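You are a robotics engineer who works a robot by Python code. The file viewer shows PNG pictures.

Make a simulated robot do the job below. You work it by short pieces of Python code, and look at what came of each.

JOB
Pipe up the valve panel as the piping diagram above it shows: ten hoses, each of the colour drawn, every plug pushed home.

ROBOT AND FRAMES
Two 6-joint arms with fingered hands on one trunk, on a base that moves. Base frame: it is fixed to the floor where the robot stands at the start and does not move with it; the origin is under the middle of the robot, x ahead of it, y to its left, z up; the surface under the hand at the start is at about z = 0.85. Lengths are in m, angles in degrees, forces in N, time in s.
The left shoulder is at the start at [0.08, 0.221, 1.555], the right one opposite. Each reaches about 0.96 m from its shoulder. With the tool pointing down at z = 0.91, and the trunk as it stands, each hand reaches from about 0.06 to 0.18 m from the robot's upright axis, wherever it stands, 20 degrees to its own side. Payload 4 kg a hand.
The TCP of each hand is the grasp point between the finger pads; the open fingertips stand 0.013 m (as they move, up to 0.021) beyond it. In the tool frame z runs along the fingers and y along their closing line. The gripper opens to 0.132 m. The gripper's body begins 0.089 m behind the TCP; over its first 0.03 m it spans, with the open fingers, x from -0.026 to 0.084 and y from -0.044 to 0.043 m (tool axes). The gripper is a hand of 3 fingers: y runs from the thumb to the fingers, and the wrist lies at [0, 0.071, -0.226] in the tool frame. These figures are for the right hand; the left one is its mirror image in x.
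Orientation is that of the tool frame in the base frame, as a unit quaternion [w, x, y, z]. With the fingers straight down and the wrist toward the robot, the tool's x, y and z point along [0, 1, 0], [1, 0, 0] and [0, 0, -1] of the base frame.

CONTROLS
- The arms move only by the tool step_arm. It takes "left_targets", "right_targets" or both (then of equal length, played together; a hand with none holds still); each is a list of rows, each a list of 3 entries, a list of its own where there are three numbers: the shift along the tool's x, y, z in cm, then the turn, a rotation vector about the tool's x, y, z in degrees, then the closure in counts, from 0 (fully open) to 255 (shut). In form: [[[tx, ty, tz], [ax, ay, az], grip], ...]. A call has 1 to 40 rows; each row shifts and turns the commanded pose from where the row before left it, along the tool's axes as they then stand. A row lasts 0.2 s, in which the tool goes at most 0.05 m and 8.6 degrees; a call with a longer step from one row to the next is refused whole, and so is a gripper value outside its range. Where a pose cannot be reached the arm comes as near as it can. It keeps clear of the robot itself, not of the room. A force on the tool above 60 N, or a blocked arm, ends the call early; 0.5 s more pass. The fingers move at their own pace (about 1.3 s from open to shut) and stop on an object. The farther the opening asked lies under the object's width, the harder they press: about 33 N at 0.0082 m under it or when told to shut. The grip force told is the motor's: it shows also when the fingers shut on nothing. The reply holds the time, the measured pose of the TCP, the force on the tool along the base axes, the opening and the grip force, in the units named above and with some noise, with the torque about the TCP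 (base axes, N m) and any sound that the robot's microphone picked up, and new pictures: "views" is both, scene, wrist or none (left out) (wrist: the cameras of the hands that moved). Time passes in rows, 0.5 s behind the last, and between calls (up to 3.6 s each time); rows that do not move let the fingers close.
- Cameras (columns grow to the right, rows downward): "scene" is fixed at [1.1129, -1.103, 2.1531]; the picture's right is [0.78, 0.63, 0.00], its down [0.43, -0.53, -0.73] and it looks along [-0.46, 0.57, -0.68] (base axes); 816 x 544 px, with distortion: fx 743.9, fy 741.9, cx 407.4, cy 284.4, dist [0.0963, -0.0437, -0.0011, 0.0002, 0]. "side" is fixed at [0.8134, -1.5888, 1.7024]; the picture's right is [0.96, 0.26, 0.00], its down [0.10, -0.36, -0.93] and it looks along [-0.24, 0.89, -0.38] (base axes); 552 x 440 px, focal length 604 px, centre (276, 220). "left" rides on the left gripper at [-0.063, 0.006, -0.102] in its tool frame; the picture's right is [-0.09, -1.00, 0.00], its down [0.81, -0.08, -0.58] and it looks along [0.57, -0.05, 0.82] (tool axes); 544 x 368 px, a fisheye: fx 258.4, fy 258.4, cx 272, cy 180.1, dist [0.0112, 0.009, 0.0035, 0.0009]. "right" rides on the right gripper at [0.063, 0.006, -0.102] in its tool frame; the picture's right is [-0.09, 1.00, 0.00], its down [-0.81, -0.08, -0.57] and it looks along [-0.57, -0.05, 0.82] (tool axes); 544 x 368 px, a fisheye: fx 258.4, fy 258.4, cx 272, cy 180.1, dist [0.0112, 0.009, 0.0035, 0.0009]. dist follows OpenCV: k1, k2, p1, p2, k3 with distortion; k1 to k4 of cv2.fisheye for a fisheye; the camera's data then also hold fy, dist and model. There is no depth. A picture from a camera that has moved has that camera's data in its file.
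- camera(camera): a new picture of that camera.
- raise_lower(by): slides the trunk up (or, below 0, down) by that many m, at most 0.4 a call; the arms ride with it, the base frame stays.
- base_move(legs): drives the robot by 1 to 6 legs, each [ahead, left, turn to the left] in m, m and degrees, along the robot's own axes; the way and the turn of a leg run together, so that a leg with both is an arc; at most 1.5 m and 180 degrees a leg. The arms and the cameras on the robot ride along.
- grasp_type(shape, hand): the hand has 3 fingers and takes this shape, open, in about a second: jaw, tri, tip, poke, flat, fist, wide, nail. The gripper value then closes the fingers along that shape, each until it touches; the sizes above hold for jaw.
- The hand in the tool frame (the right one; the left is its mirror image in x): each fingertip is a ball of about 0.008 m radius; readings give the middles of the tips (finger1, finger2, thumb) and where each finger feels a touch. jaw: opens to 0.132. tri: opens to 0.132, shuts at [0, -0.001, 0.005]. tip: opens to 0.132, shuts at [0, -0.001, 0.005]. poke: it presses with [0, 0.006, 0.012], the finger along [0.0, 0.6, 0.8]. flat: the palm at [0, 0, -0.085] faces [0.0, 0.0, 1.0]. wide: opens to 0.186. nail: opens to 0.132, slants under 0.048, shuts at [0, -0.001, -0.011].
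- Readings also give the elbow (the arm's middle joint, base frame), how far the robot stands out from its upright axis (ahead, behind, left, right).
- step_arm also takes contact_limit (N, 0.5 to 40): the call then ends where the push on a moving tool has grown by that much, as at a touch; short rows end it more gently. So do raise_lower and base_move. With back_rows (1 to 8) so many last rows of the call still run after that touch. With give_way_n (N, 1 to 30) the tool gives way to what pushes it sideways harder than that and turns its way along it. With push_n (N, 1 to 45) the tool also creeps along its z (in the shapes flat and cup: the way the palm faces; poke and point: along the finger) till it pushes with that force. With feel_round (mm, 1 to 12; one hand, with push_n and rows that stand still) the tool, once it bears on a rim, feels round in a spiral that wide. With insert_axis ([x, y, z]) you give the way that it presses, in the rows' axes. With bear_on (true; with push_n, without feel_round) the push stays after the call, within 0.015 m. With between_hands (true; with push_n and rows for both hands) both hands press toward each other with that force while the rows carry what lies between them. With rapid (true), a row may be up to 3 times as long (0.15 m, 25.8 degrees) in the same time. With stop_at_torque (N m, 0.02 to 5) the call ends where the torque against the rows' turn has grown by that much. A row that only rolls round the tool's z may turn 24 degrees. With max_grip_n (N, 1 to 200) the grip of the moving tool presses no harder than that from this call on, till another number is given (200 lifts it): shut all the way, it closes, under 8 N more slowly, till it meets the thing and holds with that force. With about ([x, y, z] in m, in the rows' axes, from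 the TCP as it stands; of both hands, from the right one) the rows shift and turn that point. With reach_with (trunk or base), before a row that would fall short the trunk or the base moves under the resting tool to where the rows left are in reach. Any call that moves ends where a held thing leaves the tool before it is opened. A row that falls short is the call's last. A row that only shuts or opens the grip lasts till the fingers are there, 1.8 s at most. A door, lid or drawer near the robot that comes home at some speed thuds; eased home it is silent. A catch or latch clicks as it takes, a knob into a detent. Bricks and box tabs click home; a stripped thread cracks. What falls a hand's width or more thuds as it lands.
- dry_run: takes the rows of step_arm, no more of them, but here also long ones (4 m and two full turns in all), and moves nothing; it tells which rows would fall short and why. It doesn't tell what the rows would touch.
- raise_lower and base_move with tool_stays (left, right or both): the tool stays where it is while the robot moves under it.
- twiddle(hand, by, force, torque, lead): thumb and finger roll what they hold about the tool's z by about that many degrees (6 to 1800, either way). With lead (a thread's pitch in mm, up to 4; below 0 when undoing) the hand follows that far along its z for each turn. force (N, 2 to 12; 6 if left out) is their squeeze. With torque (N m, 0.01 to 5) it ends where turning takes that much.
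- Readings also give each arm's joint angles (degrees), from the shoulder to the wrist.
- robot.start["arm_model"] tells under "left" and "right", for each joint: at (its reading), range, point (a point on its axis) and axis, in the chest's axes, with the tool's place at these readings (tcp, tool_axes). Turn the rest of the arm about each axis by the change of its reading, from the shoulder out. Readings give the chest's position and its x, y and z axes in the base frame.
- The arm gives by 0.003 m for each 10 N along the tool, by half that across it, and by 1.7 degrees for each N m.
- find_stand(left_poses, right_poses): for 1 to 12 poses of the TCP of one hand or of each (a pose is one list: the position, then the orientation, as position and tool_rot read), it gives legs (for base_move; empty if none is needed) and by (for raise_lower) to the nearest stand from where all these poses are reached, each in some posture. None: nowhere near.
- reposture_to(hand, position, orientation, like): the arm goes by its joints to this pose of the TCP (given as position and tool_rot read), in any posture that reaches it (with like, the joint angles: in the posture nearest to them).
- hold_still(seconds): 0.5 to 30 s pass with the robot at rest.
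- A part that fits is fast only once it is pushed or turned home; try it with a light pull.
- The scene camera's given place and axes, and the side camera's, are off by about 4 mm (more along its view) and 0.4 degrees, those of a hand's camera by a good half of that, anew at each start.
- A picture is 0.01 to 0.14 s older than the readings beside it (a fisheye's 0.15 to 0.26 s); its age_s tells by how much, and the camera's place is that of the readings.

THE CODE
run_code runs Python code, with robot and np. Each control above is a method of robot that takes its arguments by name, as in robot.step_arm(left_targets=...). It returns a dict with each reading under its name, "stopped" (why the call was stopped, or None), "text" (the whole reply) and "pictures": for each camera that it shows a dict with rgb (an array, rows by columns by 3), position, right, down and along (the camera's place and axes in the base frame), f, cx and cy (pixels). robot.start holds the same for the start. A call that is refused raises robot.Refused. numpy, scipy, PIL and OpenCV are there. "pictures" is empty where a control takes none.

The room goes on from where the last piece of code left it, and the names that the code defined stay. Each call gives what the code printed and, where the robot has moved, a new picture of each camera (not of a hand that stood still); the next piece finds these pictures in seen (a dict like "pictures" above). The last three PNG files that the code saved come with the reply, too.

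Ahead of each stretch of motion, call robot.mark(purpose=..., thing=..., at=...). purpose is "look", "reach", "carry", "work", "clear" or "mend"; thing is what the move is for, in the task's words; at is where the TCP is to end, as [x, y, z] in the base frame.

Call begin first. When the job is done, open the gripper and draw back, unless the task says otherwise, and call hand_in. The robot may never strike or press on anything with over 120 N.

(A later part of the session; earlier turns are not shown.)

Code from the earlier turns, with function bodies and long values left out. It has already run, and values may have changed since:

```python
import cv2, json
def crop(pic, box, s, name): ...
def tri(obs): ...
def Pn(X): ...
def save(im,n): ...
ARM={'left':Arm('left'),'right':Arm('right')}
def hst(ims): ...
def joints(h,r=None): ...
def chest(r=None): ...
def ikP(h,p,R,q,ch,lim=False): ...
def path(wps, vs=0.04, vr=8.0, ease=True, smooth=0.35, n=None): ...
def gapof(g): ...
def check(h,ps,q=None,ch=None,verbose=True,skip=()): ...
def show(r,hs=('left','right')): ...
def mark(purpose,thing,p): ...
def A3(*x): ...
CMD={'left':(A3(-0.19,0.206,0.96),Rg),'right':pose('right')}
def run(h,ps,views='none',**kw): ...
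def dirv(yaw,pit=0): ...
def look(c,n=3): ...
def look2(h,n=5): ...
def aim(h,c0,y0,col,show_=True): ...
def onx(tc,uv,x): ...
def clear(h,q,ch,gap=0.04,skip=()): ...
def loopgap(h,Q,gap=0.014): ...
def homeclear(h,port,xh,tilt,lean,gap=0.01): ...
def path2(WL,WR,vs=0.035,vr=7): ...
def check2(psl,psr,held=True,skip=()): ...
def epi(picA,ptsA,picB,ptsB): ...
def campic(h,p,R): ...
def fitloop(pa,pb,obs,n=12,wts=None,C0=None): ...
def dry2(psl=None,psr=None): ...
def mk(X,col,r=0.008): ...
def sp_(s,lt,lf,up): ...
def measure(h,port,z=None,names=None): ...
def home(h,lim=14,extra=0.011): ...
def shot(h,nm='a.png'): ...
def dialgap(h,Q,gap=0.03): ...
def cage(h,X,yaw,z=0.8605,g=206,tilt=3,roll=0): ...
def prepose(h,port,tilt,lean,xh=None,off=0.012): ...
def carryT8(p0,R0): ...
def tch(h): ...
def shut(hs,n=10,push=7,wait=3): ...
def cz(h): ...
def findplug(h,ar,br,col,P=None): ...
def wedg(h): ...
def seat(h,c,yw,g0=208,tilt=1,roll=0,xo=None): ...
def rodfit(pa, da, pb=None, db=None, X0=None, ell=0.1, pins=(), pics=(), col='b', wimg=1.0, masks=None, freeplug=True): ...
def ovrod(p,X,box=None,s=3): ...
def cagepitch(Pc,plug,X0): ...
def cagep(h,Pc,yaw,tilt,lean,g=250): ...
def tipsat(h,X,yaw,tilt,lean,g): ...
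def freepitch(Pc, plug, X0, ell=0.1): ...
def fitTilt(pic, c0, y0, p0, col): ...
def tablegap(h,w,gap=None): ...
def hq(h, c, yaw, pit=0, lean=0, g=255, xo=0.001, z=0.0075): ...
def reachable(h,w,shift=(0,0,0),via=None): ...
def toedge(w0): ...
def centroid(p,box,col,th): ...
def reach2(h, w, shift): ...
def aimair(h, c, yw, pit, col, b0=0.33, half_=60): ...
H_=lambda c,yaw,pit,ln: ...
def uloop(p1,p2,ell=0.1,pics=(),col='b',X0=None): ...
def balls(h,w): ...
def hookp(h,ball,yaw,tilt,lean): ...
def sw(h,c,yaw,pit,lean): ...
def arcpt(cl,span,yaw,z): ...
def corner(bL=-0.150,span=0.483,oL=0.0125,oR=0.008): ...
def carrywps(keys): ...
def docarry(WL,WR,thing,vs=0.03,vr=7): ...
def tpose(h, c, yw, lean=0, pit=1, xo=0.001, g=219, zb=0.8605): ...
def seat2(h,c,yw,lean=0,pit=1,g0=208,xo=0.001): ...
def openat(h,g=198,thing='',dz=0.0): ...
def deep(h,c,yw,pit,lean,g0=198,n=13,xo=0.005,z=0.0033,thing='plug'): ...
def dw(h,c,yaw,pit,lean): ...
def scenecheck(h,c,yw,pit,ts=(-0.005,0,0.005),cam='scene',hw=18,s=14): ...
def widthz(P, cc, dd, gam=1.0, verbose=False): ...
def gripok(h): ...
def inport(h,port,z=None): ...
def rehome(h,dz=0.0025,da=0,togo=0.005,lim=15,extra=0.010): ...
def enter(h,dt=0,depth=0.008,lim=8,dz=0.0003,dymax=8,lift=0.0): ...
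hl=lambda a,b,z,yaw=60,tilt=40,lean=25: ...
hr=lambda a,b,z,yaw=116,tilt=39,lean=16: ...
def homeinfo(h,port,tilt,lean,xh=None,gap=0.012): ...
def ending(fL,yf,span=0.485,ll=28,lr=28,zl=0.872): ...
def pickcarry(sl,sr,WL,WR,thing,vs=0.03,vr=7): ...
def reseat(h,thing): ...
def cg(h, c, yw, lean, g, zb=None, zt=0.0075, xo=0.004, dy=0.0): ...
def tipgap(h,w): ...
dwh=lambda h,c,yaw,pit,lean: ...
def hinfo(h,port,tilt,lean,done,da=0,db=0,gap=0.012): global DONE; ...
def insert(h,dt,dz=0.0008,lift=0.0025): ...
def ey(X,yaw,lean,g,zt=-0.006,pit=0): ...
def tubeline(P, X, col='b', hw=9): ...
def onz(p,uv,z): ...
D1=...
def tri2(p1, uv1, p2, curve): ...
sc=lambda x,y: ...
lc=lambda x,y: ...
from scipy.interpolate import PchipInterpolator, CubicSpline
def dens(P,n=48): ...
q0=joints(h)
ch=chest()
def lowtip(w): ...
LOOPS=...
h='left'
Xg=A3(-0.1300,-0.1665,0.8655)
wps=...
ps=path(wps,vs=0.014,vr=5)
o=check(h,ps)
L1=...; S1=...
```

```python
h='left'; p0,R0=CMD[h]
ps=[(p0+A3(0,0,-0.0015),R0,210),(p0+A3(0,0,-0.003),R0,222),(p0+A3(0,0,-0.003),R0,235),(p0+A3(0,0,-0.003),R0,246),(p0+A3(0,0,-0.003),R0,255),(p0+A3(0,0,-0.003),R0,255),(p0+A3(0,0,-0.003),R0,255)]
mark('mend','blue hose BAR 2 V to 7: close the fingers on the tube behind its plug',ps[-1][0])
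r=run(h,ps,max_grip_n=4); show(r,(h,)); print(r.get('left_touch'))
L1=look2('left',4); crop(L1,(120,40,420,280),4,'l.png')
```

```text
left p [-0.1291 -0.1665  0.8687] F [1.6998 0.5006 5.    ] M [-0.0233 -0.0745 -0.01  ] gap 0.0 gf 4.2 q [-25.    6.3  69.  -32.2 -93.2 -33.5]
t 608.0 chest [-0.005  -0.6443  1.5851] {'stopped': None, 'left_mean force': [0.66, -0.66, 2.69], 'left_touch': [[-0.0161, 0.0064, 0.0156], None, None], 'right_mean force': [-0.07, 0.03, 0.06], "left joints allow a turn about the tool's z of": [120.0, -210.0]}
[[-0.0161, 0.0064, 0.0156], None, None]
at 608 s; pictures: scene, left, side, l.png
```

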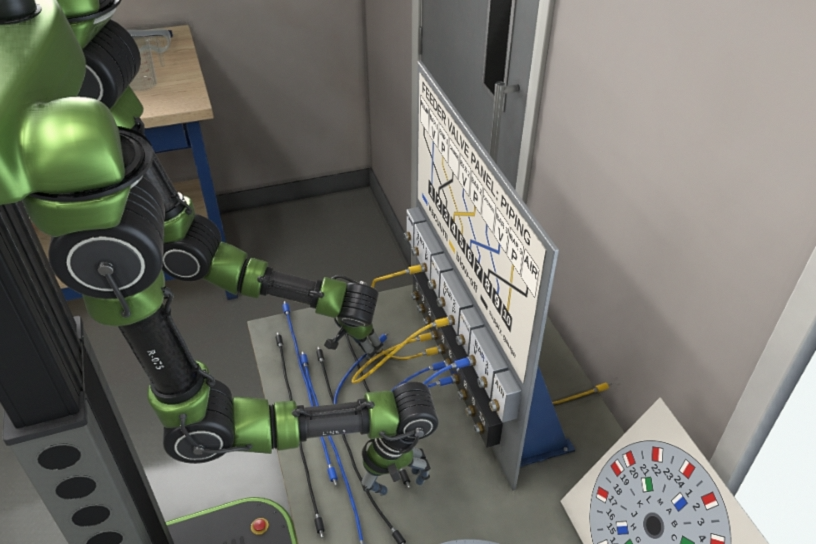

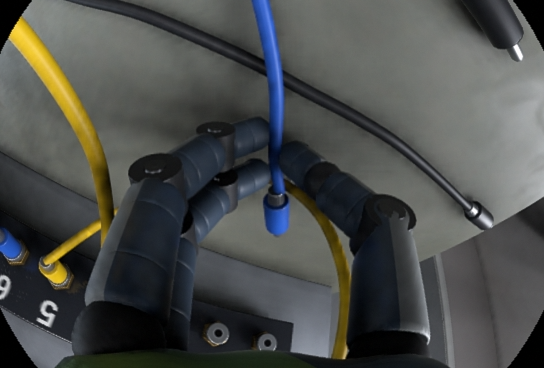

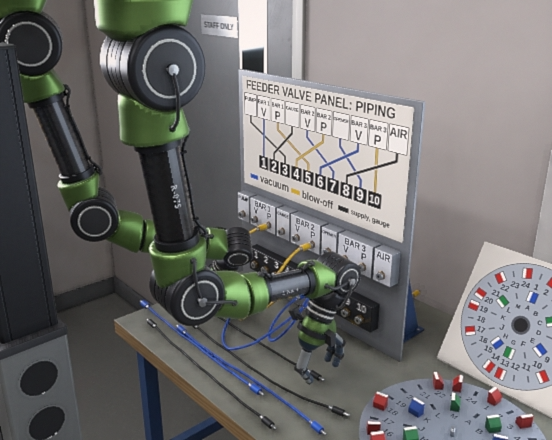

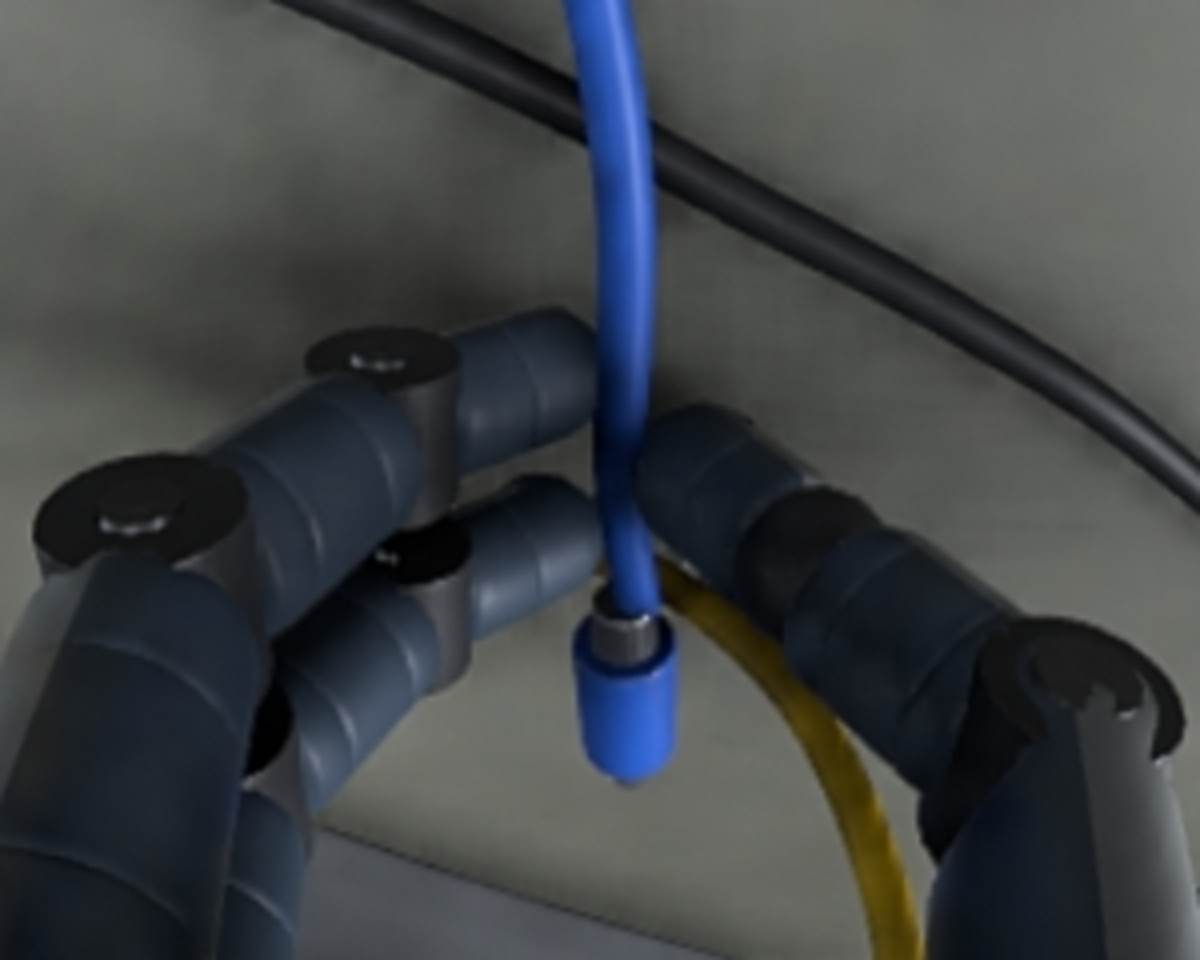

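```python
h='left'
wps=[CMD[h]+(255,),ey((-0.128,-0.171,0.898),114,8,255,zt=0.001,pit=17),ey((-0.112,-0.228,0.925),130,16,255,zt=0.001,pit=15)]
ps=path(wps,vs=0.014,vr=5)
o=check(h,ps); print(loopgap(h,o['Q']))
if dry2(ps,None) and o['margin']>6:
    mark('mend','blue hose BAR 2 V to 7: lift its plug over the yellow tube',ps[-1][0])
    r=run(h,ps); show(r,(h,))
    S1=look('scene',3); L1=look2('left',4)
    crop(S1,(270,270,440,410),6,'s.png'); crop(L1,(120,40,420,280),4,'l.png')
```

```text
left n 10 ikerr 0.0000 margin 10.7@9 [ -29.   -6.   93.  -22. -104.  -21.] maxstep 4 clear 0.071 finger-B4@0 end [ -29.   -6.   93.  -22. -104.  -21.]
(0.005, 'tip', 'h3', 0, array([-0.133, -0.143,  0.86 ]))
dry: every row is in reach
left p [-0.1135 -0.2285  0.9263] F [-0.637   0.0654  0.3   ] M [ 0.0138 -0.003   0.    ] gap 0.0 gf 2.5 q [ -29.    -6.3   93.8  -23.  -104.4  -21.2]
t 610.5 chest [-0.0062 -0.6453  1.5843] {'stopped': None, "left joints allow a turn about the tool's z of": [140.0, -190.0]}
at 611 s; pictures: scene, left, side, s.png, l.png
```

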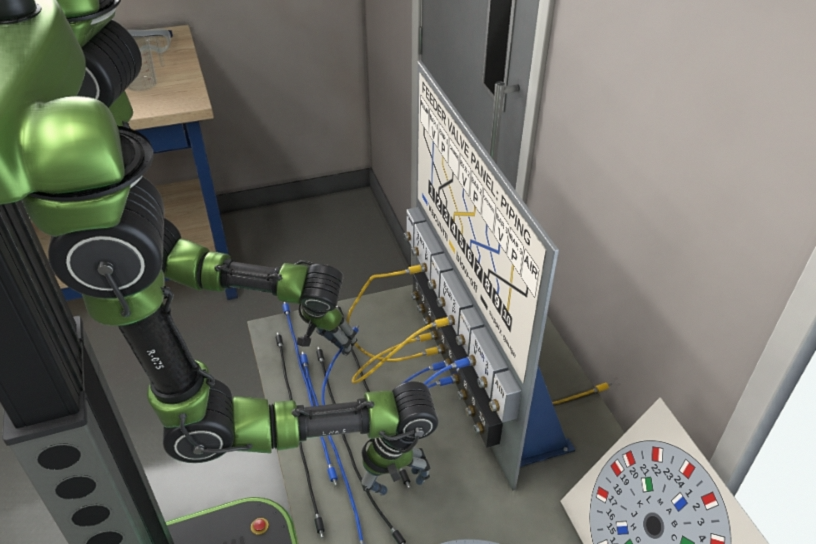

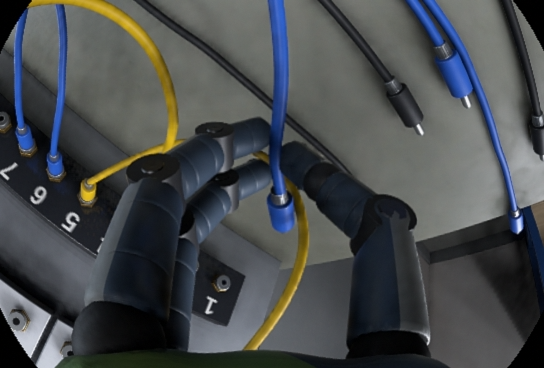

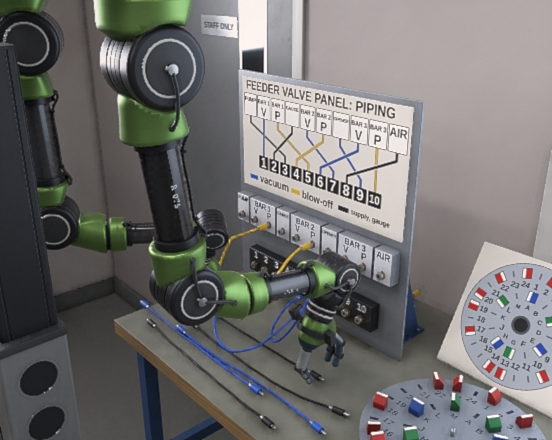

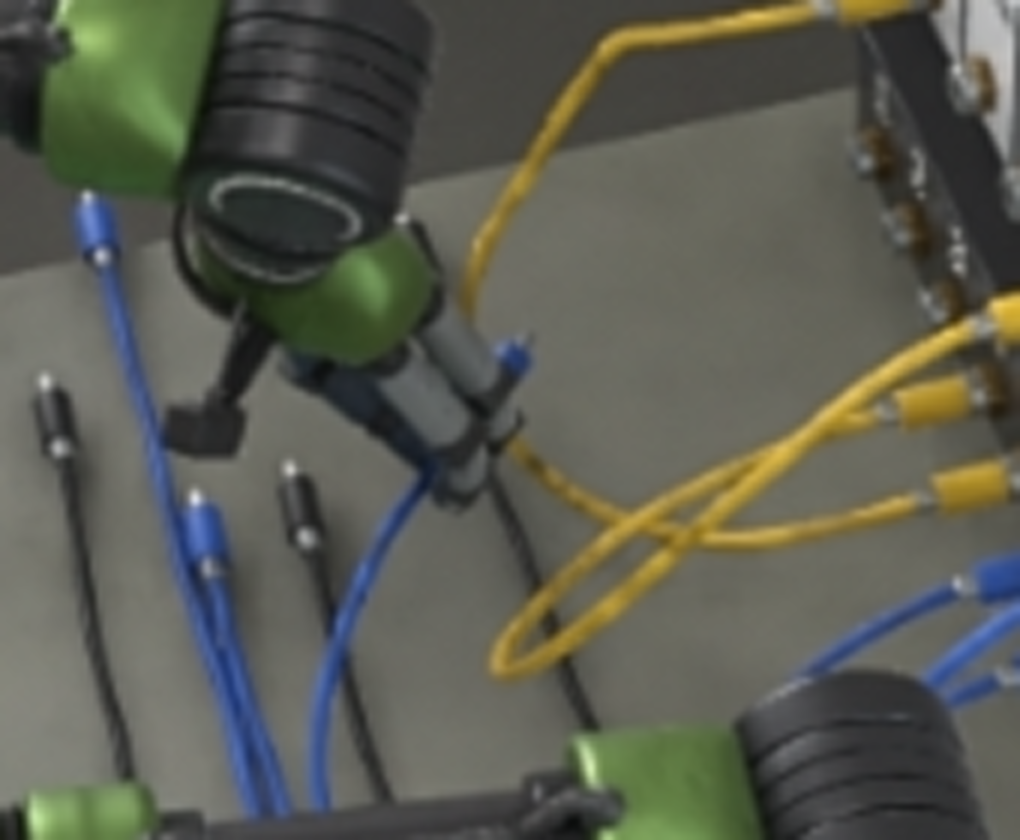

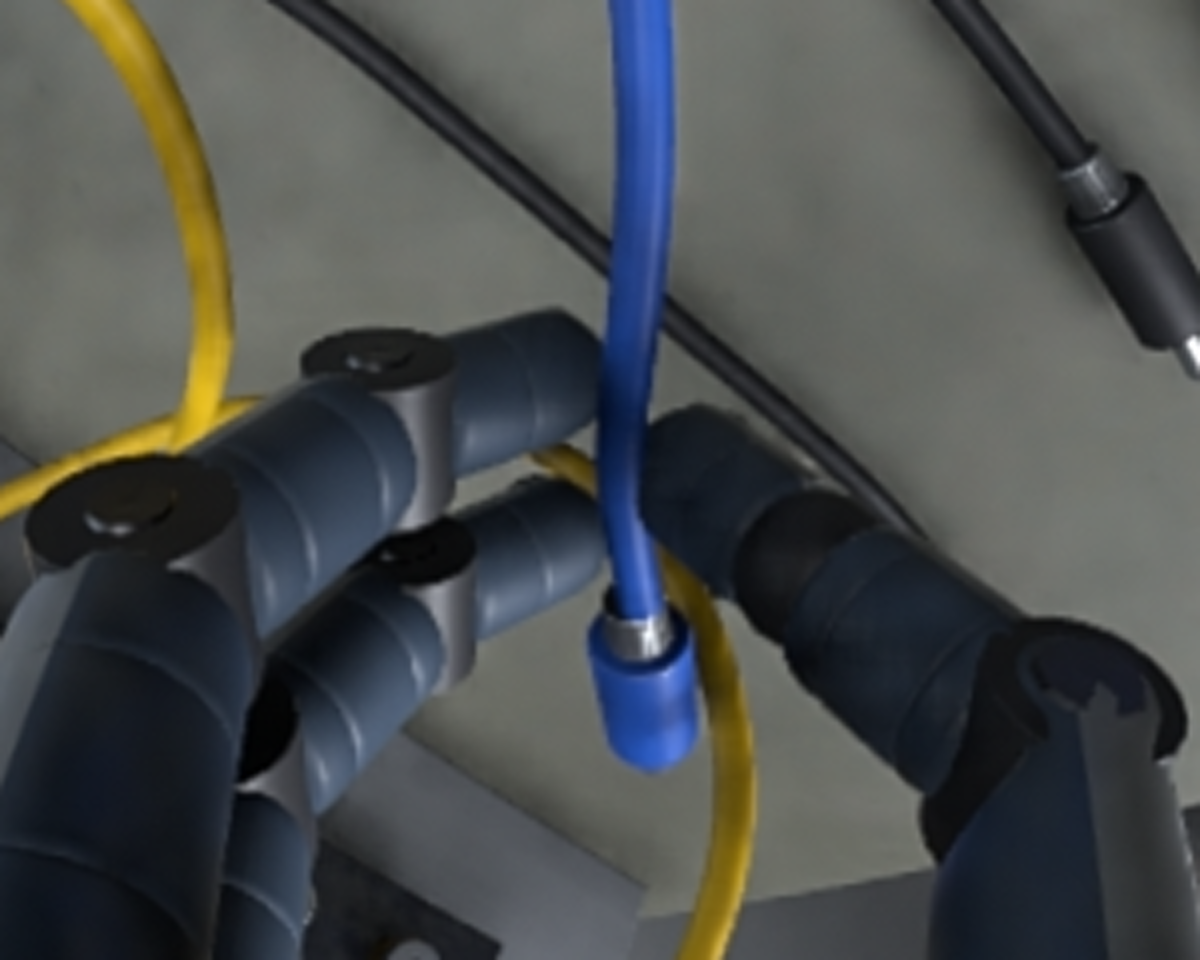

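```python
h='left'
dd=dirv(228,0); Ct=A3(-0.205,-0.4265,0.87); Et=Ct-0.038*dd
wps=[CMD[h]+(255,),ey((-0.115,-0.295,0.945),160,26,255,zt=0.001,pit=8),ey((-0.145,-0.360,0.935),203,27,255,zt=0.001,pit=0),ey(Et+A3(0.004,0.005,0.02),226,22,255,zt=0.001,pit=-5),ey(Et+A3(0,0,0.004),228,20,255,zt=0.001,pit=-8)]
ps=path(wps,vs=0.022,vr=6)
o=check(h,ps); print(loopgap(h,o['Q']),lowtip(ps[-1]),Et)
if dry2(ps,None) and o['margin']>6:
    mark('mend','blue hose BAR 2 V to 7: carry its plug to the front edge for a new grip',ps[-1][0])
    r=run(h,ps); show(r,(h,))
    S1=look('scene',3); D1=look('side',3); L1=look2('left',4)
    crop(S1,(210,270,440,430),5,'s.png'); crop(L1,(120,40,420,280),4,'l.png'); crop(D1,(100,270,260,390),7,'d.png')
```

```text
left n 20 ikerr 0.0000 margin 8.6@3 [ -30.  -12.  101.  -13. -106.   -4.] maxstep 6 clear 0.086 hand-table@19 end [-15. -32. 105.  22. -76.  55.]
(0.041, 'finger', 'h6', 0, array([-0.046, -0.21 ,  0.912])) [0.8711 0.8745 0.8689] [-0.1796 -0.3983  0.87  ]
dry: every row is in reach
left p [-0.179  -0.4003  0.8768] F [ 0.2092  0.9676 -0.5   ] M [-0.0222 -0.0024  0.01  ] gap 0.0 gf 3.5 q [-14.9 -33.1 105.5  21.9 -75.9  54.6]
t 615.0 chest [-0.0058 -0.6458  1.5852] {'stopped': None, "left joints allow a turn about the tool's z of": [260.0, -70.0]}
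at 615 s; pictures: scene, left, side, s.png, l.png, d.png
```

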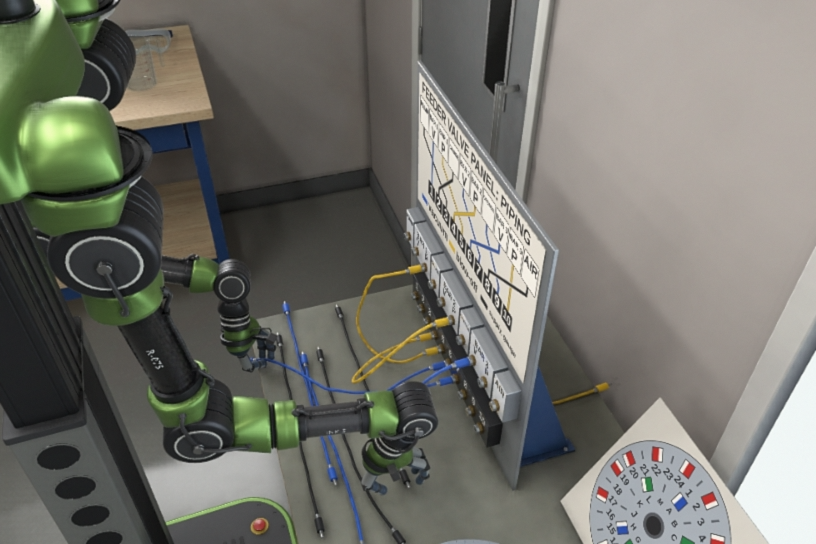

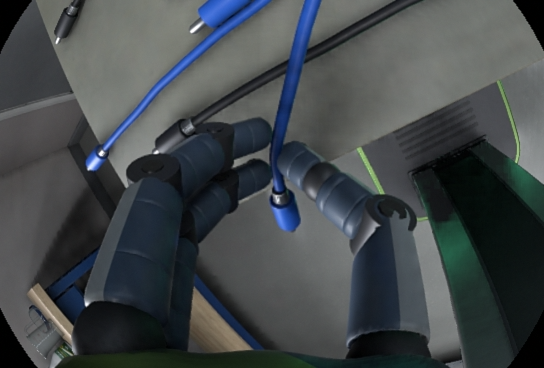

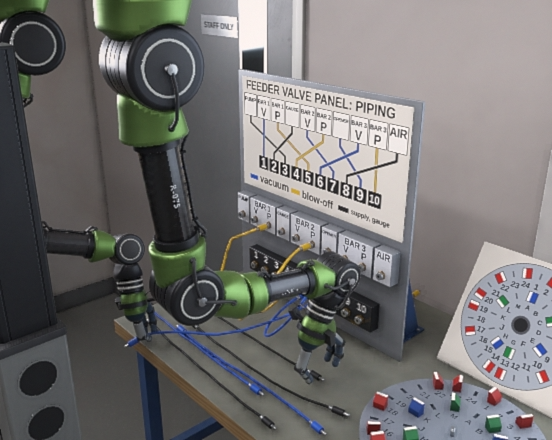

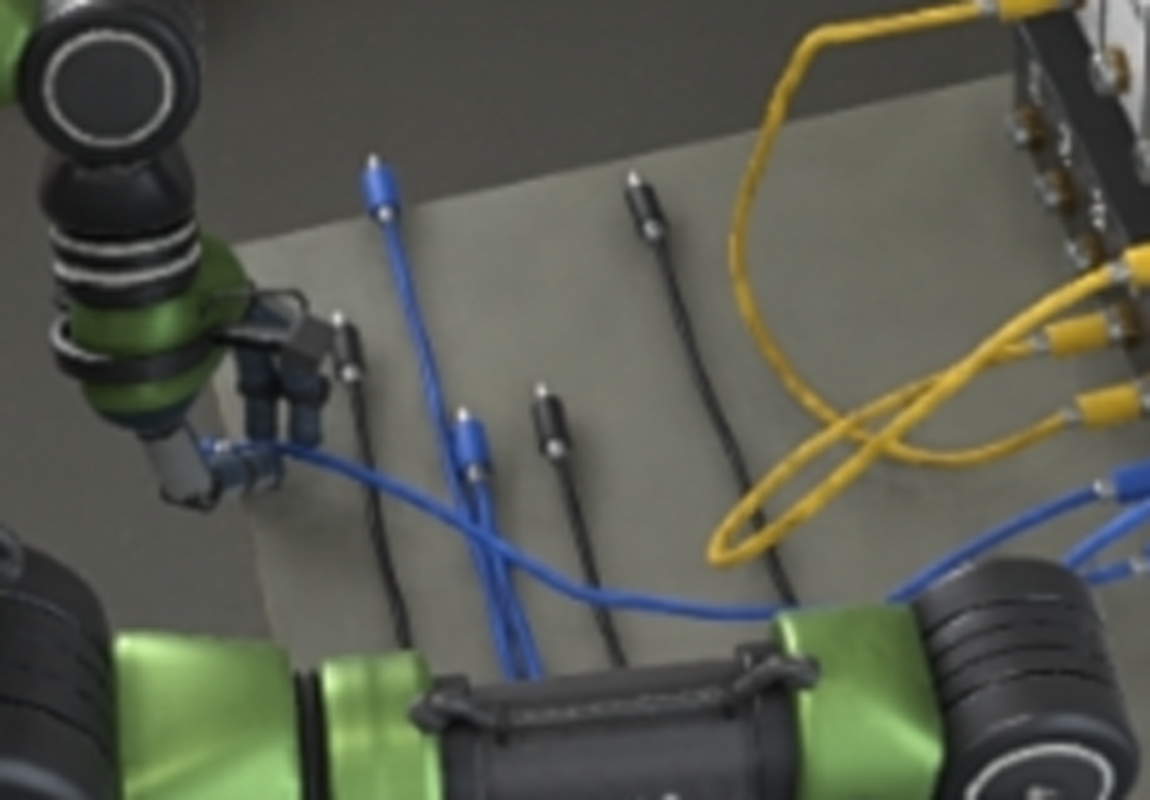

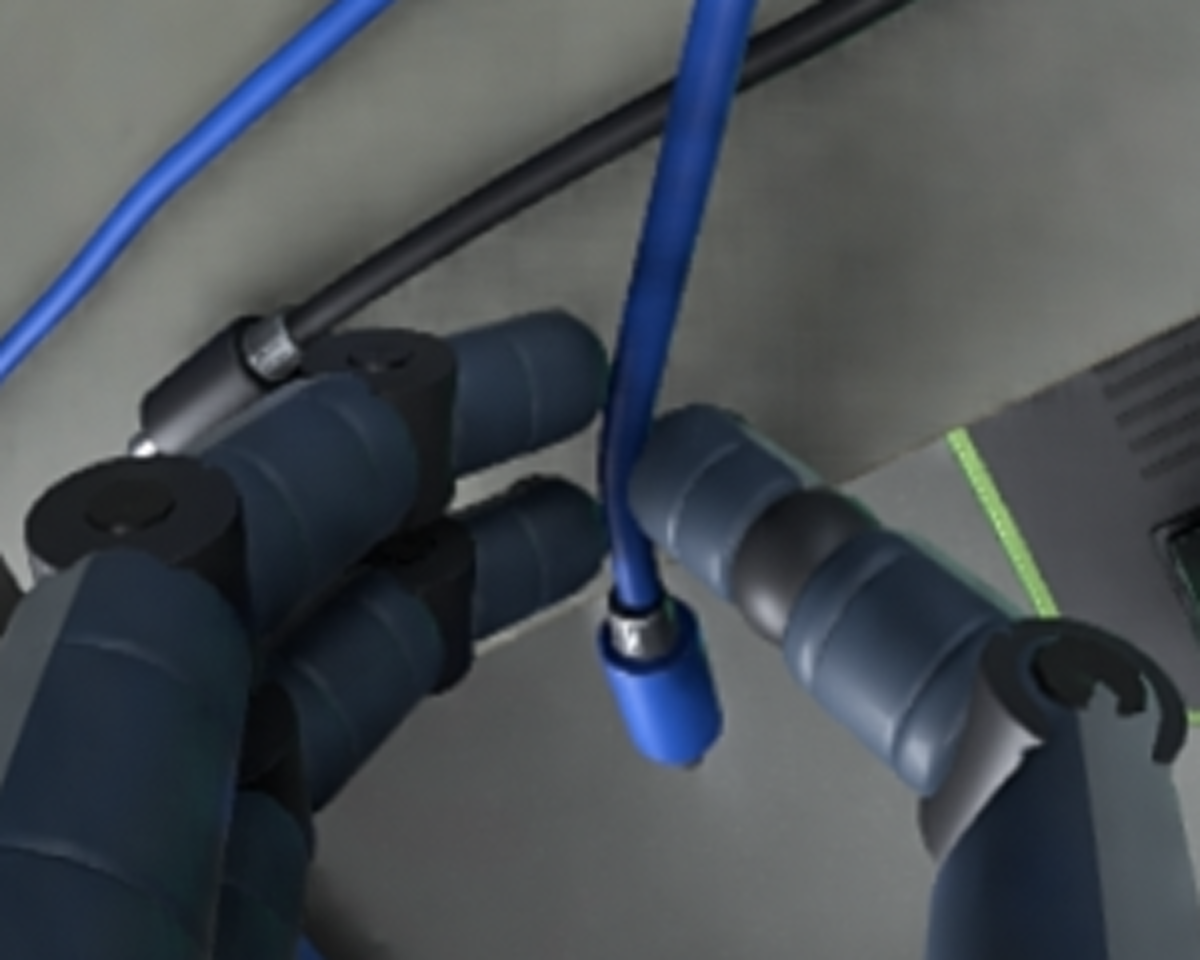

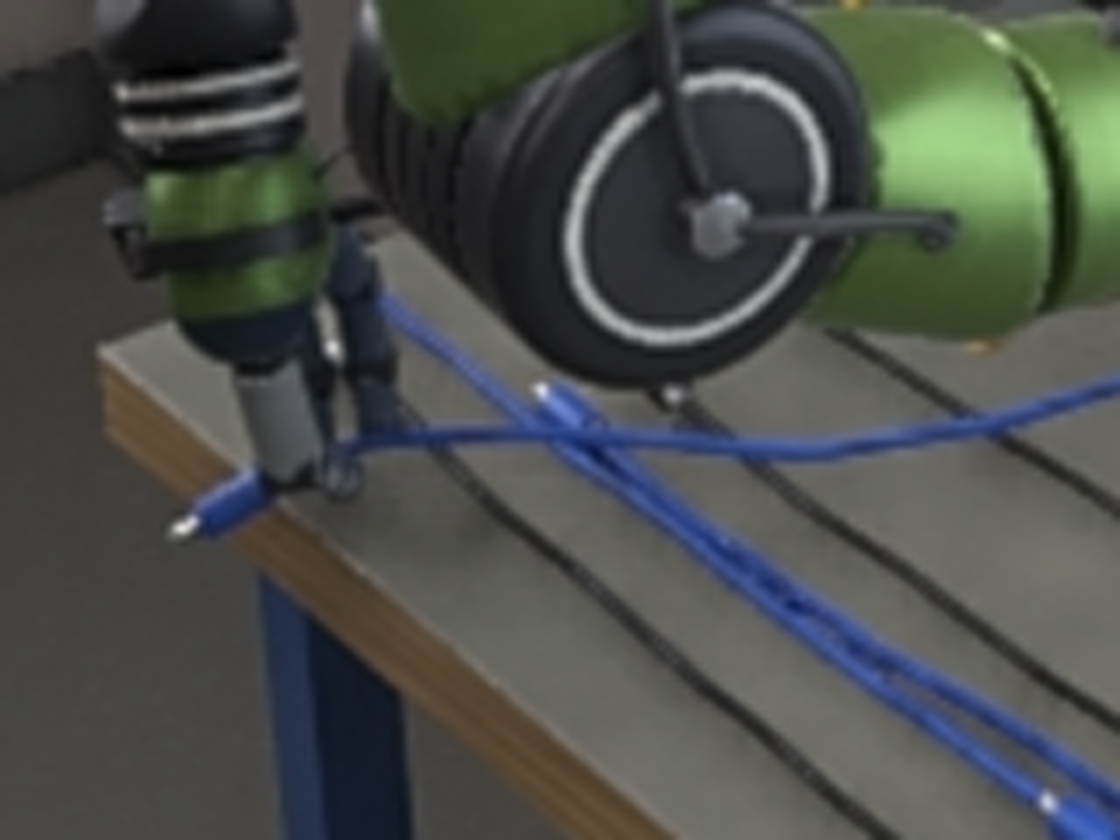

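```python
X,e=tri([(D1,(100+232/7-0.5,270+503/7-0.5)),(L1,(120+662/4-0.4,40+690/4-0.4))]); print('plug',Pn(X),e)
```

```text
plug [-0.2005 -0.4348  0.8502] [array([-0.3, -0.2]), array([ 0.6, -1.3])]
at 615 s; pictures: none, as the robot has not moved
```

```python
h='left'
E1=A3(-0.192,-0.3885,0.877); E2=A3(-0.1925,-0.3885,0.8675)
wps=[CMD[h]+(255,),ey(E1,226,18,255,zt=0.001,pit=0),ey(E2,226,12,255,zt=0.001,pit=0)]
ps=path(wps,vs=0.006,vr=4); w=ps[-1]
ps+=[(w[0],w[1],g) for g in (243,228,210,198,198)]
o=check(h,ps); print([lowtip(w).min() for w in ps])
if dry2(ps,None) and o['margin']>6:
    mark('mend','blue hose BAR 2 V to 7: lay its plug on the front edge',ps[-1][0])
    r=run(h,ps); show(r,(h,))
    S1=look('scene',3); D1=look('side',3); L1=look2('left',4)
    crop(L1,(120,40,420,280),4,'l.png'); crop(D1,(100,270,260,390),7,'d.png')
```

```text
left n 12 ikerr 0.0000 margin 21.8@6 [ -7. -24.  99.  22. -93.  50.] maxstep 4 clear 0.085 hand-table@6 end [ -7. -24.  99.  22. -93.  50.]
[np.float64(0.8693), np.float64(0.87), np.float64(0.871), np.float64(0.8711), np.float64(0.8679), np.float64(0.8647), np.float64(0.8633), np.float64(0.8627), np.float64(0.8618), np.float64(0.8609), np.float64(0.8602), np.float64(0.8602)]
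dry: every row is in reach
left p [-0.1934 -0.3892  0.8698] F [0.0598 0.2765 2.5   ] M [-0.009  -0.0415 -0.01  ] gap 0.0314 gf 0.0 q [ -6.3 -25.3 100.4  21.4 -92.8  49.1]
t 618.7 chest [-0.0058 -0.6454  1.5852] {'stopped': None, 'left_mean force': [0.12, 0.04, 0.93], 'left_touch': [None, None, [0.0011, -0.0262, 0.0145]], 'right_mean force': [0.22, 0.08, -0.15], "left joints allow a turn about the tool's z of": [240.0, -90.0]}
at 619 s; pictures: scene, left, side, l.png, d.png
```

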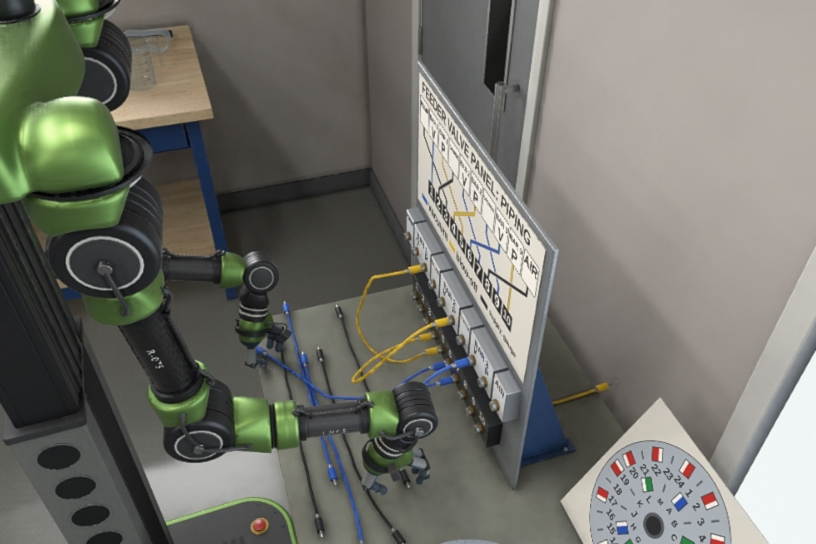

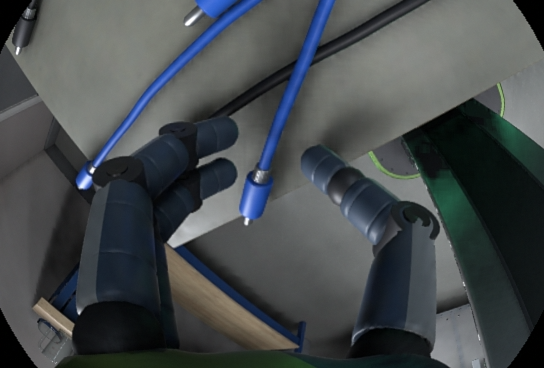

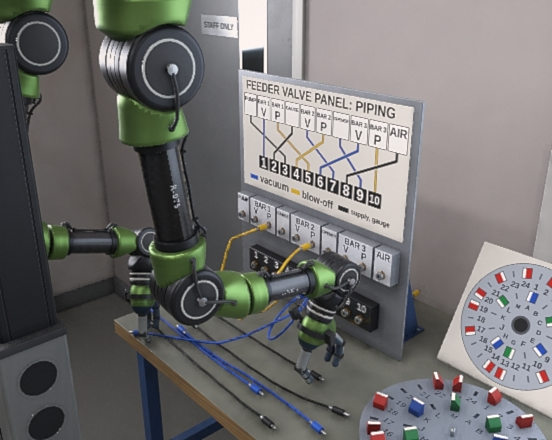

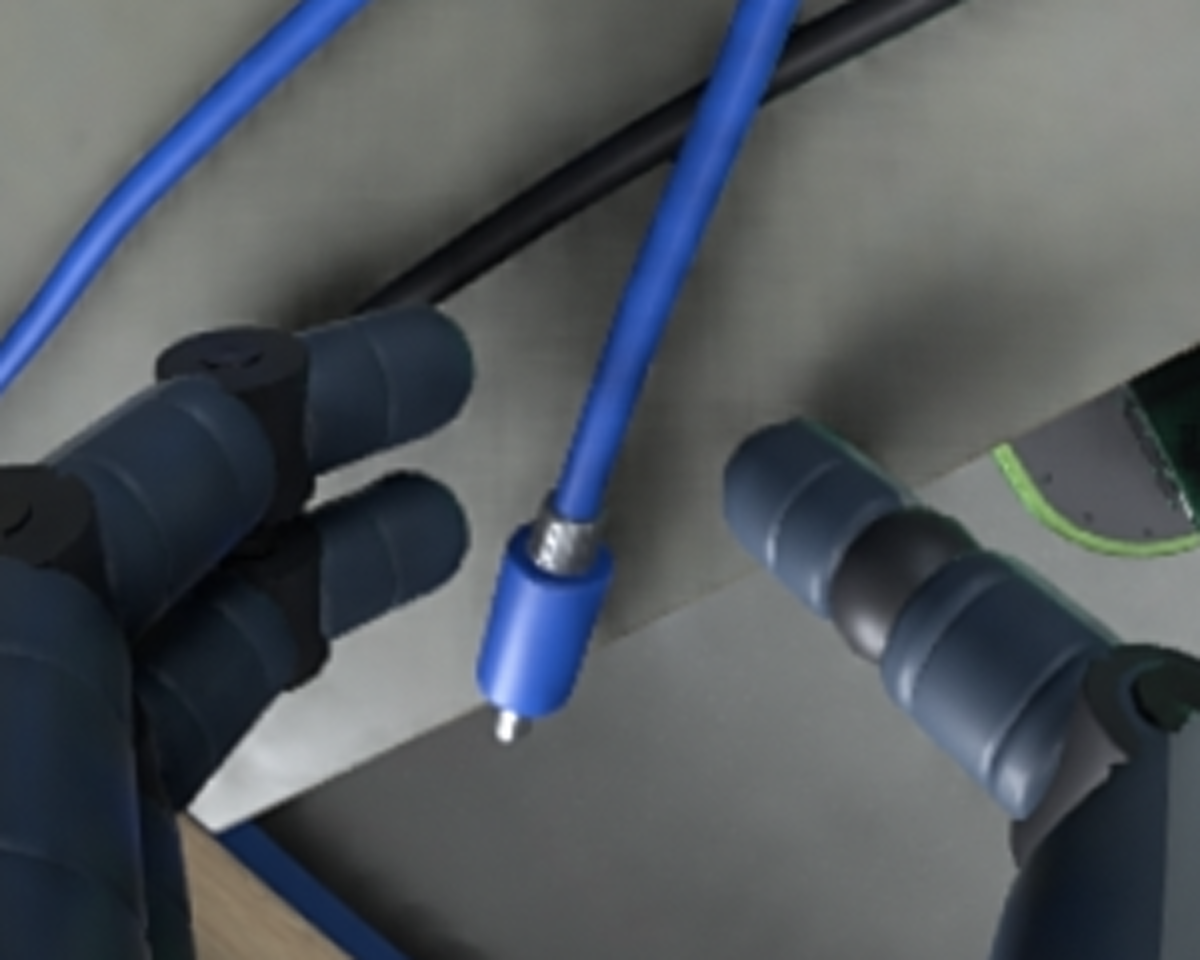

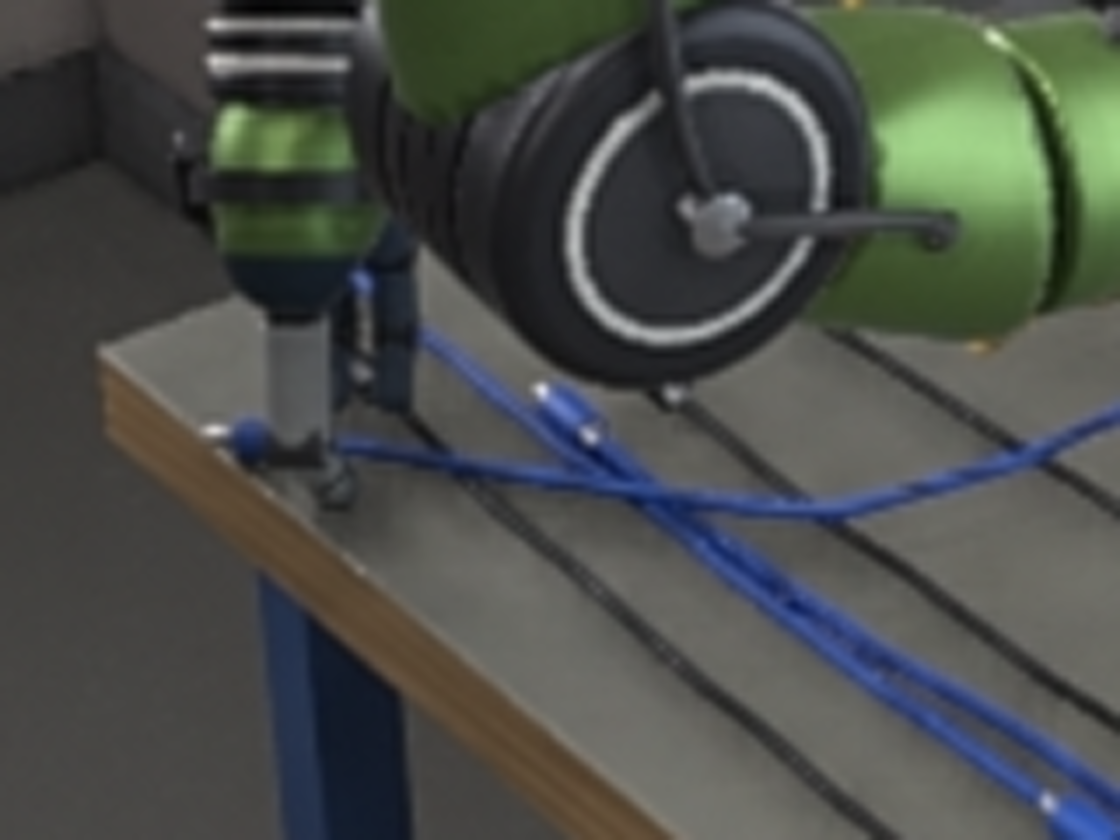

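```python
h='left'
c,yw,im=aim(h,(-0.22,-0.412),212,'b'); save(im,'a.png')
P=look2(h,3)
print('edge',[np.round(onz(P,(120+x/4-0.4,40+y/4-0.4),0.85),4) for x,y in [(225,830),(480,708),(750,572),(1000,447)]])
for ln in (20,30,38,46):
    for g in (205,222,232):
        w=hq(h,c,yw,0,ln,g,0.005,0.003); print(ln,g,tipgap(h,w),end=' | ')
    print(reachable(h,w))
```

```text
left plug [-0.2201 -0.4054  0.857 ] 215.7 bloom 0.36 rms 0.48 tool [31.1  5.5 13. ]
edge [array([-0.3264, -0.4159,  0.85  ]), array([-0.2461, -0.4166,  0.85  ]), array([-0.1921, -0.4167,  0.85  ]), array([-0.1531, -0.4174,  0.85  ])]
20 205 [12.5 12.5  0. ] | 20 222 [10.9 10.9  1.2] | 20 232 [10.1 10.1  2.1] | ok
30 205 [16. 16.  0.] | 30 222 [13.8 13.8  0. ] | 30 232 [12.5 12.5  0.1] | ok
38 205 [18.6 18.6  0. ] | 38 222 [15.9 15.9  0. ] | 38 232 [14.4 14.4  0. ] | ok
46 205 [21. 21.  0.] | 46 222 [17.9 17.9  0. ] | 46 232 [16. 16.  0.] | ok
at 619 s; pictures: scene, side, a.png
```

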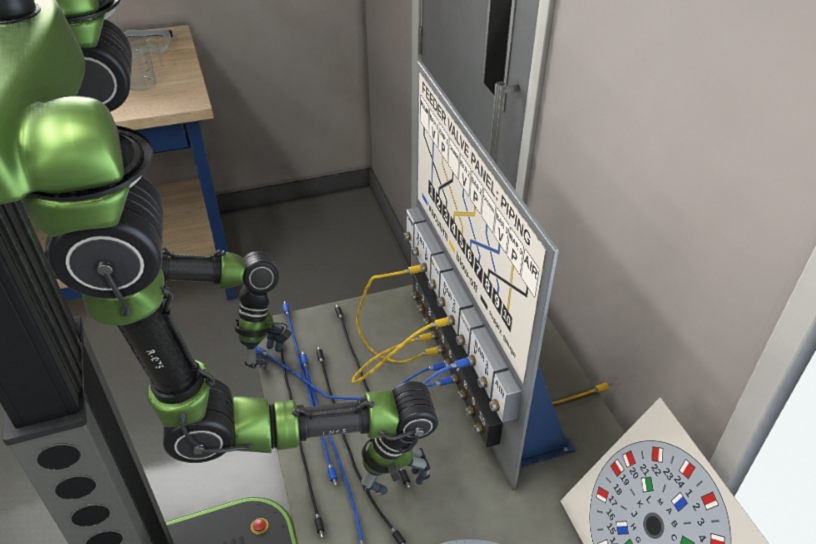

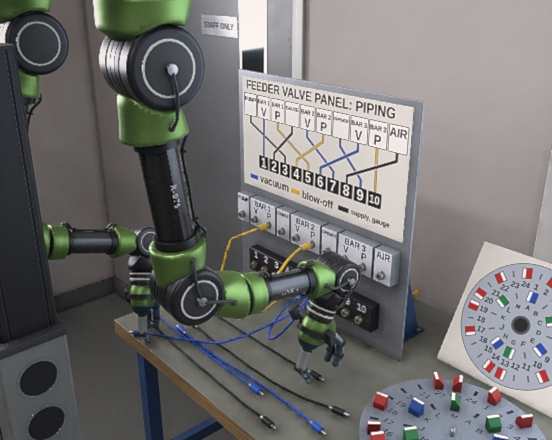

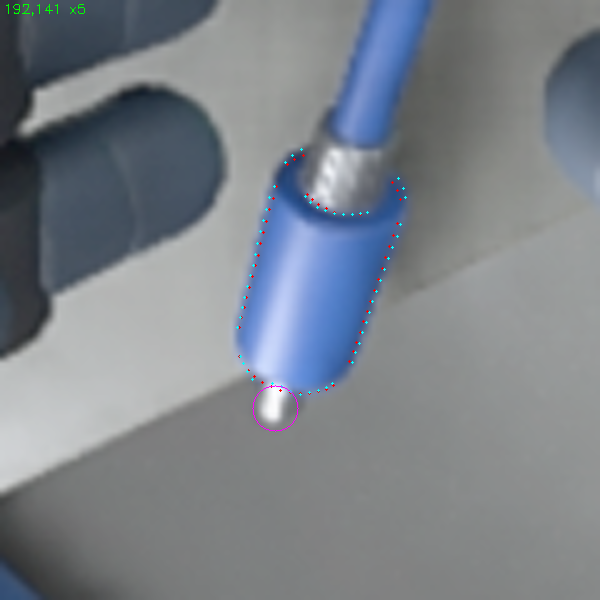

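```python
h='left'; EBr=-0.4166
ct=A3(-0.2085,-0.4213,0.857); lat=dirv(221+90)
p0,R0=CMD[h]
wps=[(p0,R0,198),cg(h,c-0.012*dirv(yw),218,9,203,zb=0.8645,xo=0.005),cg(h,c+0.002*lat,216,8,215,zb=0.8625,xo=0.005),cg(h,ct+0.0022*lat,221,8,221,zb=0.8605,xo=0.005)]
ps=path(wps,vs=0.006,vr=4)
o=check(h,ps); print([lowtip(w).tolist() for w in ps[-8::2]])
if dry2(ps,None) and o['margin']>6:
    mark('mend','blue hose BAR 2 V to 7: slide its plug over the edge',ps[-1][0])
    r=run(h,ps); show(r,(h,))
    c,yw,im=aim(h,ct,221,'b'); P=look2(h,3); D1=look('side',3)
    save(hst([im,cv2.resize(P['rgb'][40:280,120:420],None,fx=3,fy=3,interpolation=cv2.INTER_CUBIC)]),'a.png'); crop(D1,(100,270,260,390),7,'d.png')
```

```text
left n 10 ikerr 0.0000 margin 13.7@5 [   1.  -25.   99.   18. -101.   34.] maxstep 4 clear 0.085 hand-table@0 end [ -1. -27. 100.  21. -98.  39.]
[[0.8694, 0.8694, 0.8635], [0.8673, 0.8673, 0.8631], [0.8652, 0.8652, 0.8617], [0.864, 0.864, 0.8607]]
dry: every row is in reach
left p [-0.2051 -0.4207  0.8664] F [ 0.3194 -0.8649  0.8   ] M [-0.0306 -0.0078 -0.02  ] gap 0.0181 gf 0.1 q [ -0.4 -27.3 100.7  20.3 -98.5  39.3]
t 621.3 chest [-0.0058 -0.6456  1.5852] {'stopped': None, "left joints allow a turn about the tool's z of": [230.0, -100.0]}
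left plug [-0.2089 -0.4222  0.857 ] 224.1 bloom 0.0 rms 0.53 tool [ 4.8  0.8 10.6]
at 621 s; pictures: scene, left, side, a.png, d.png
```

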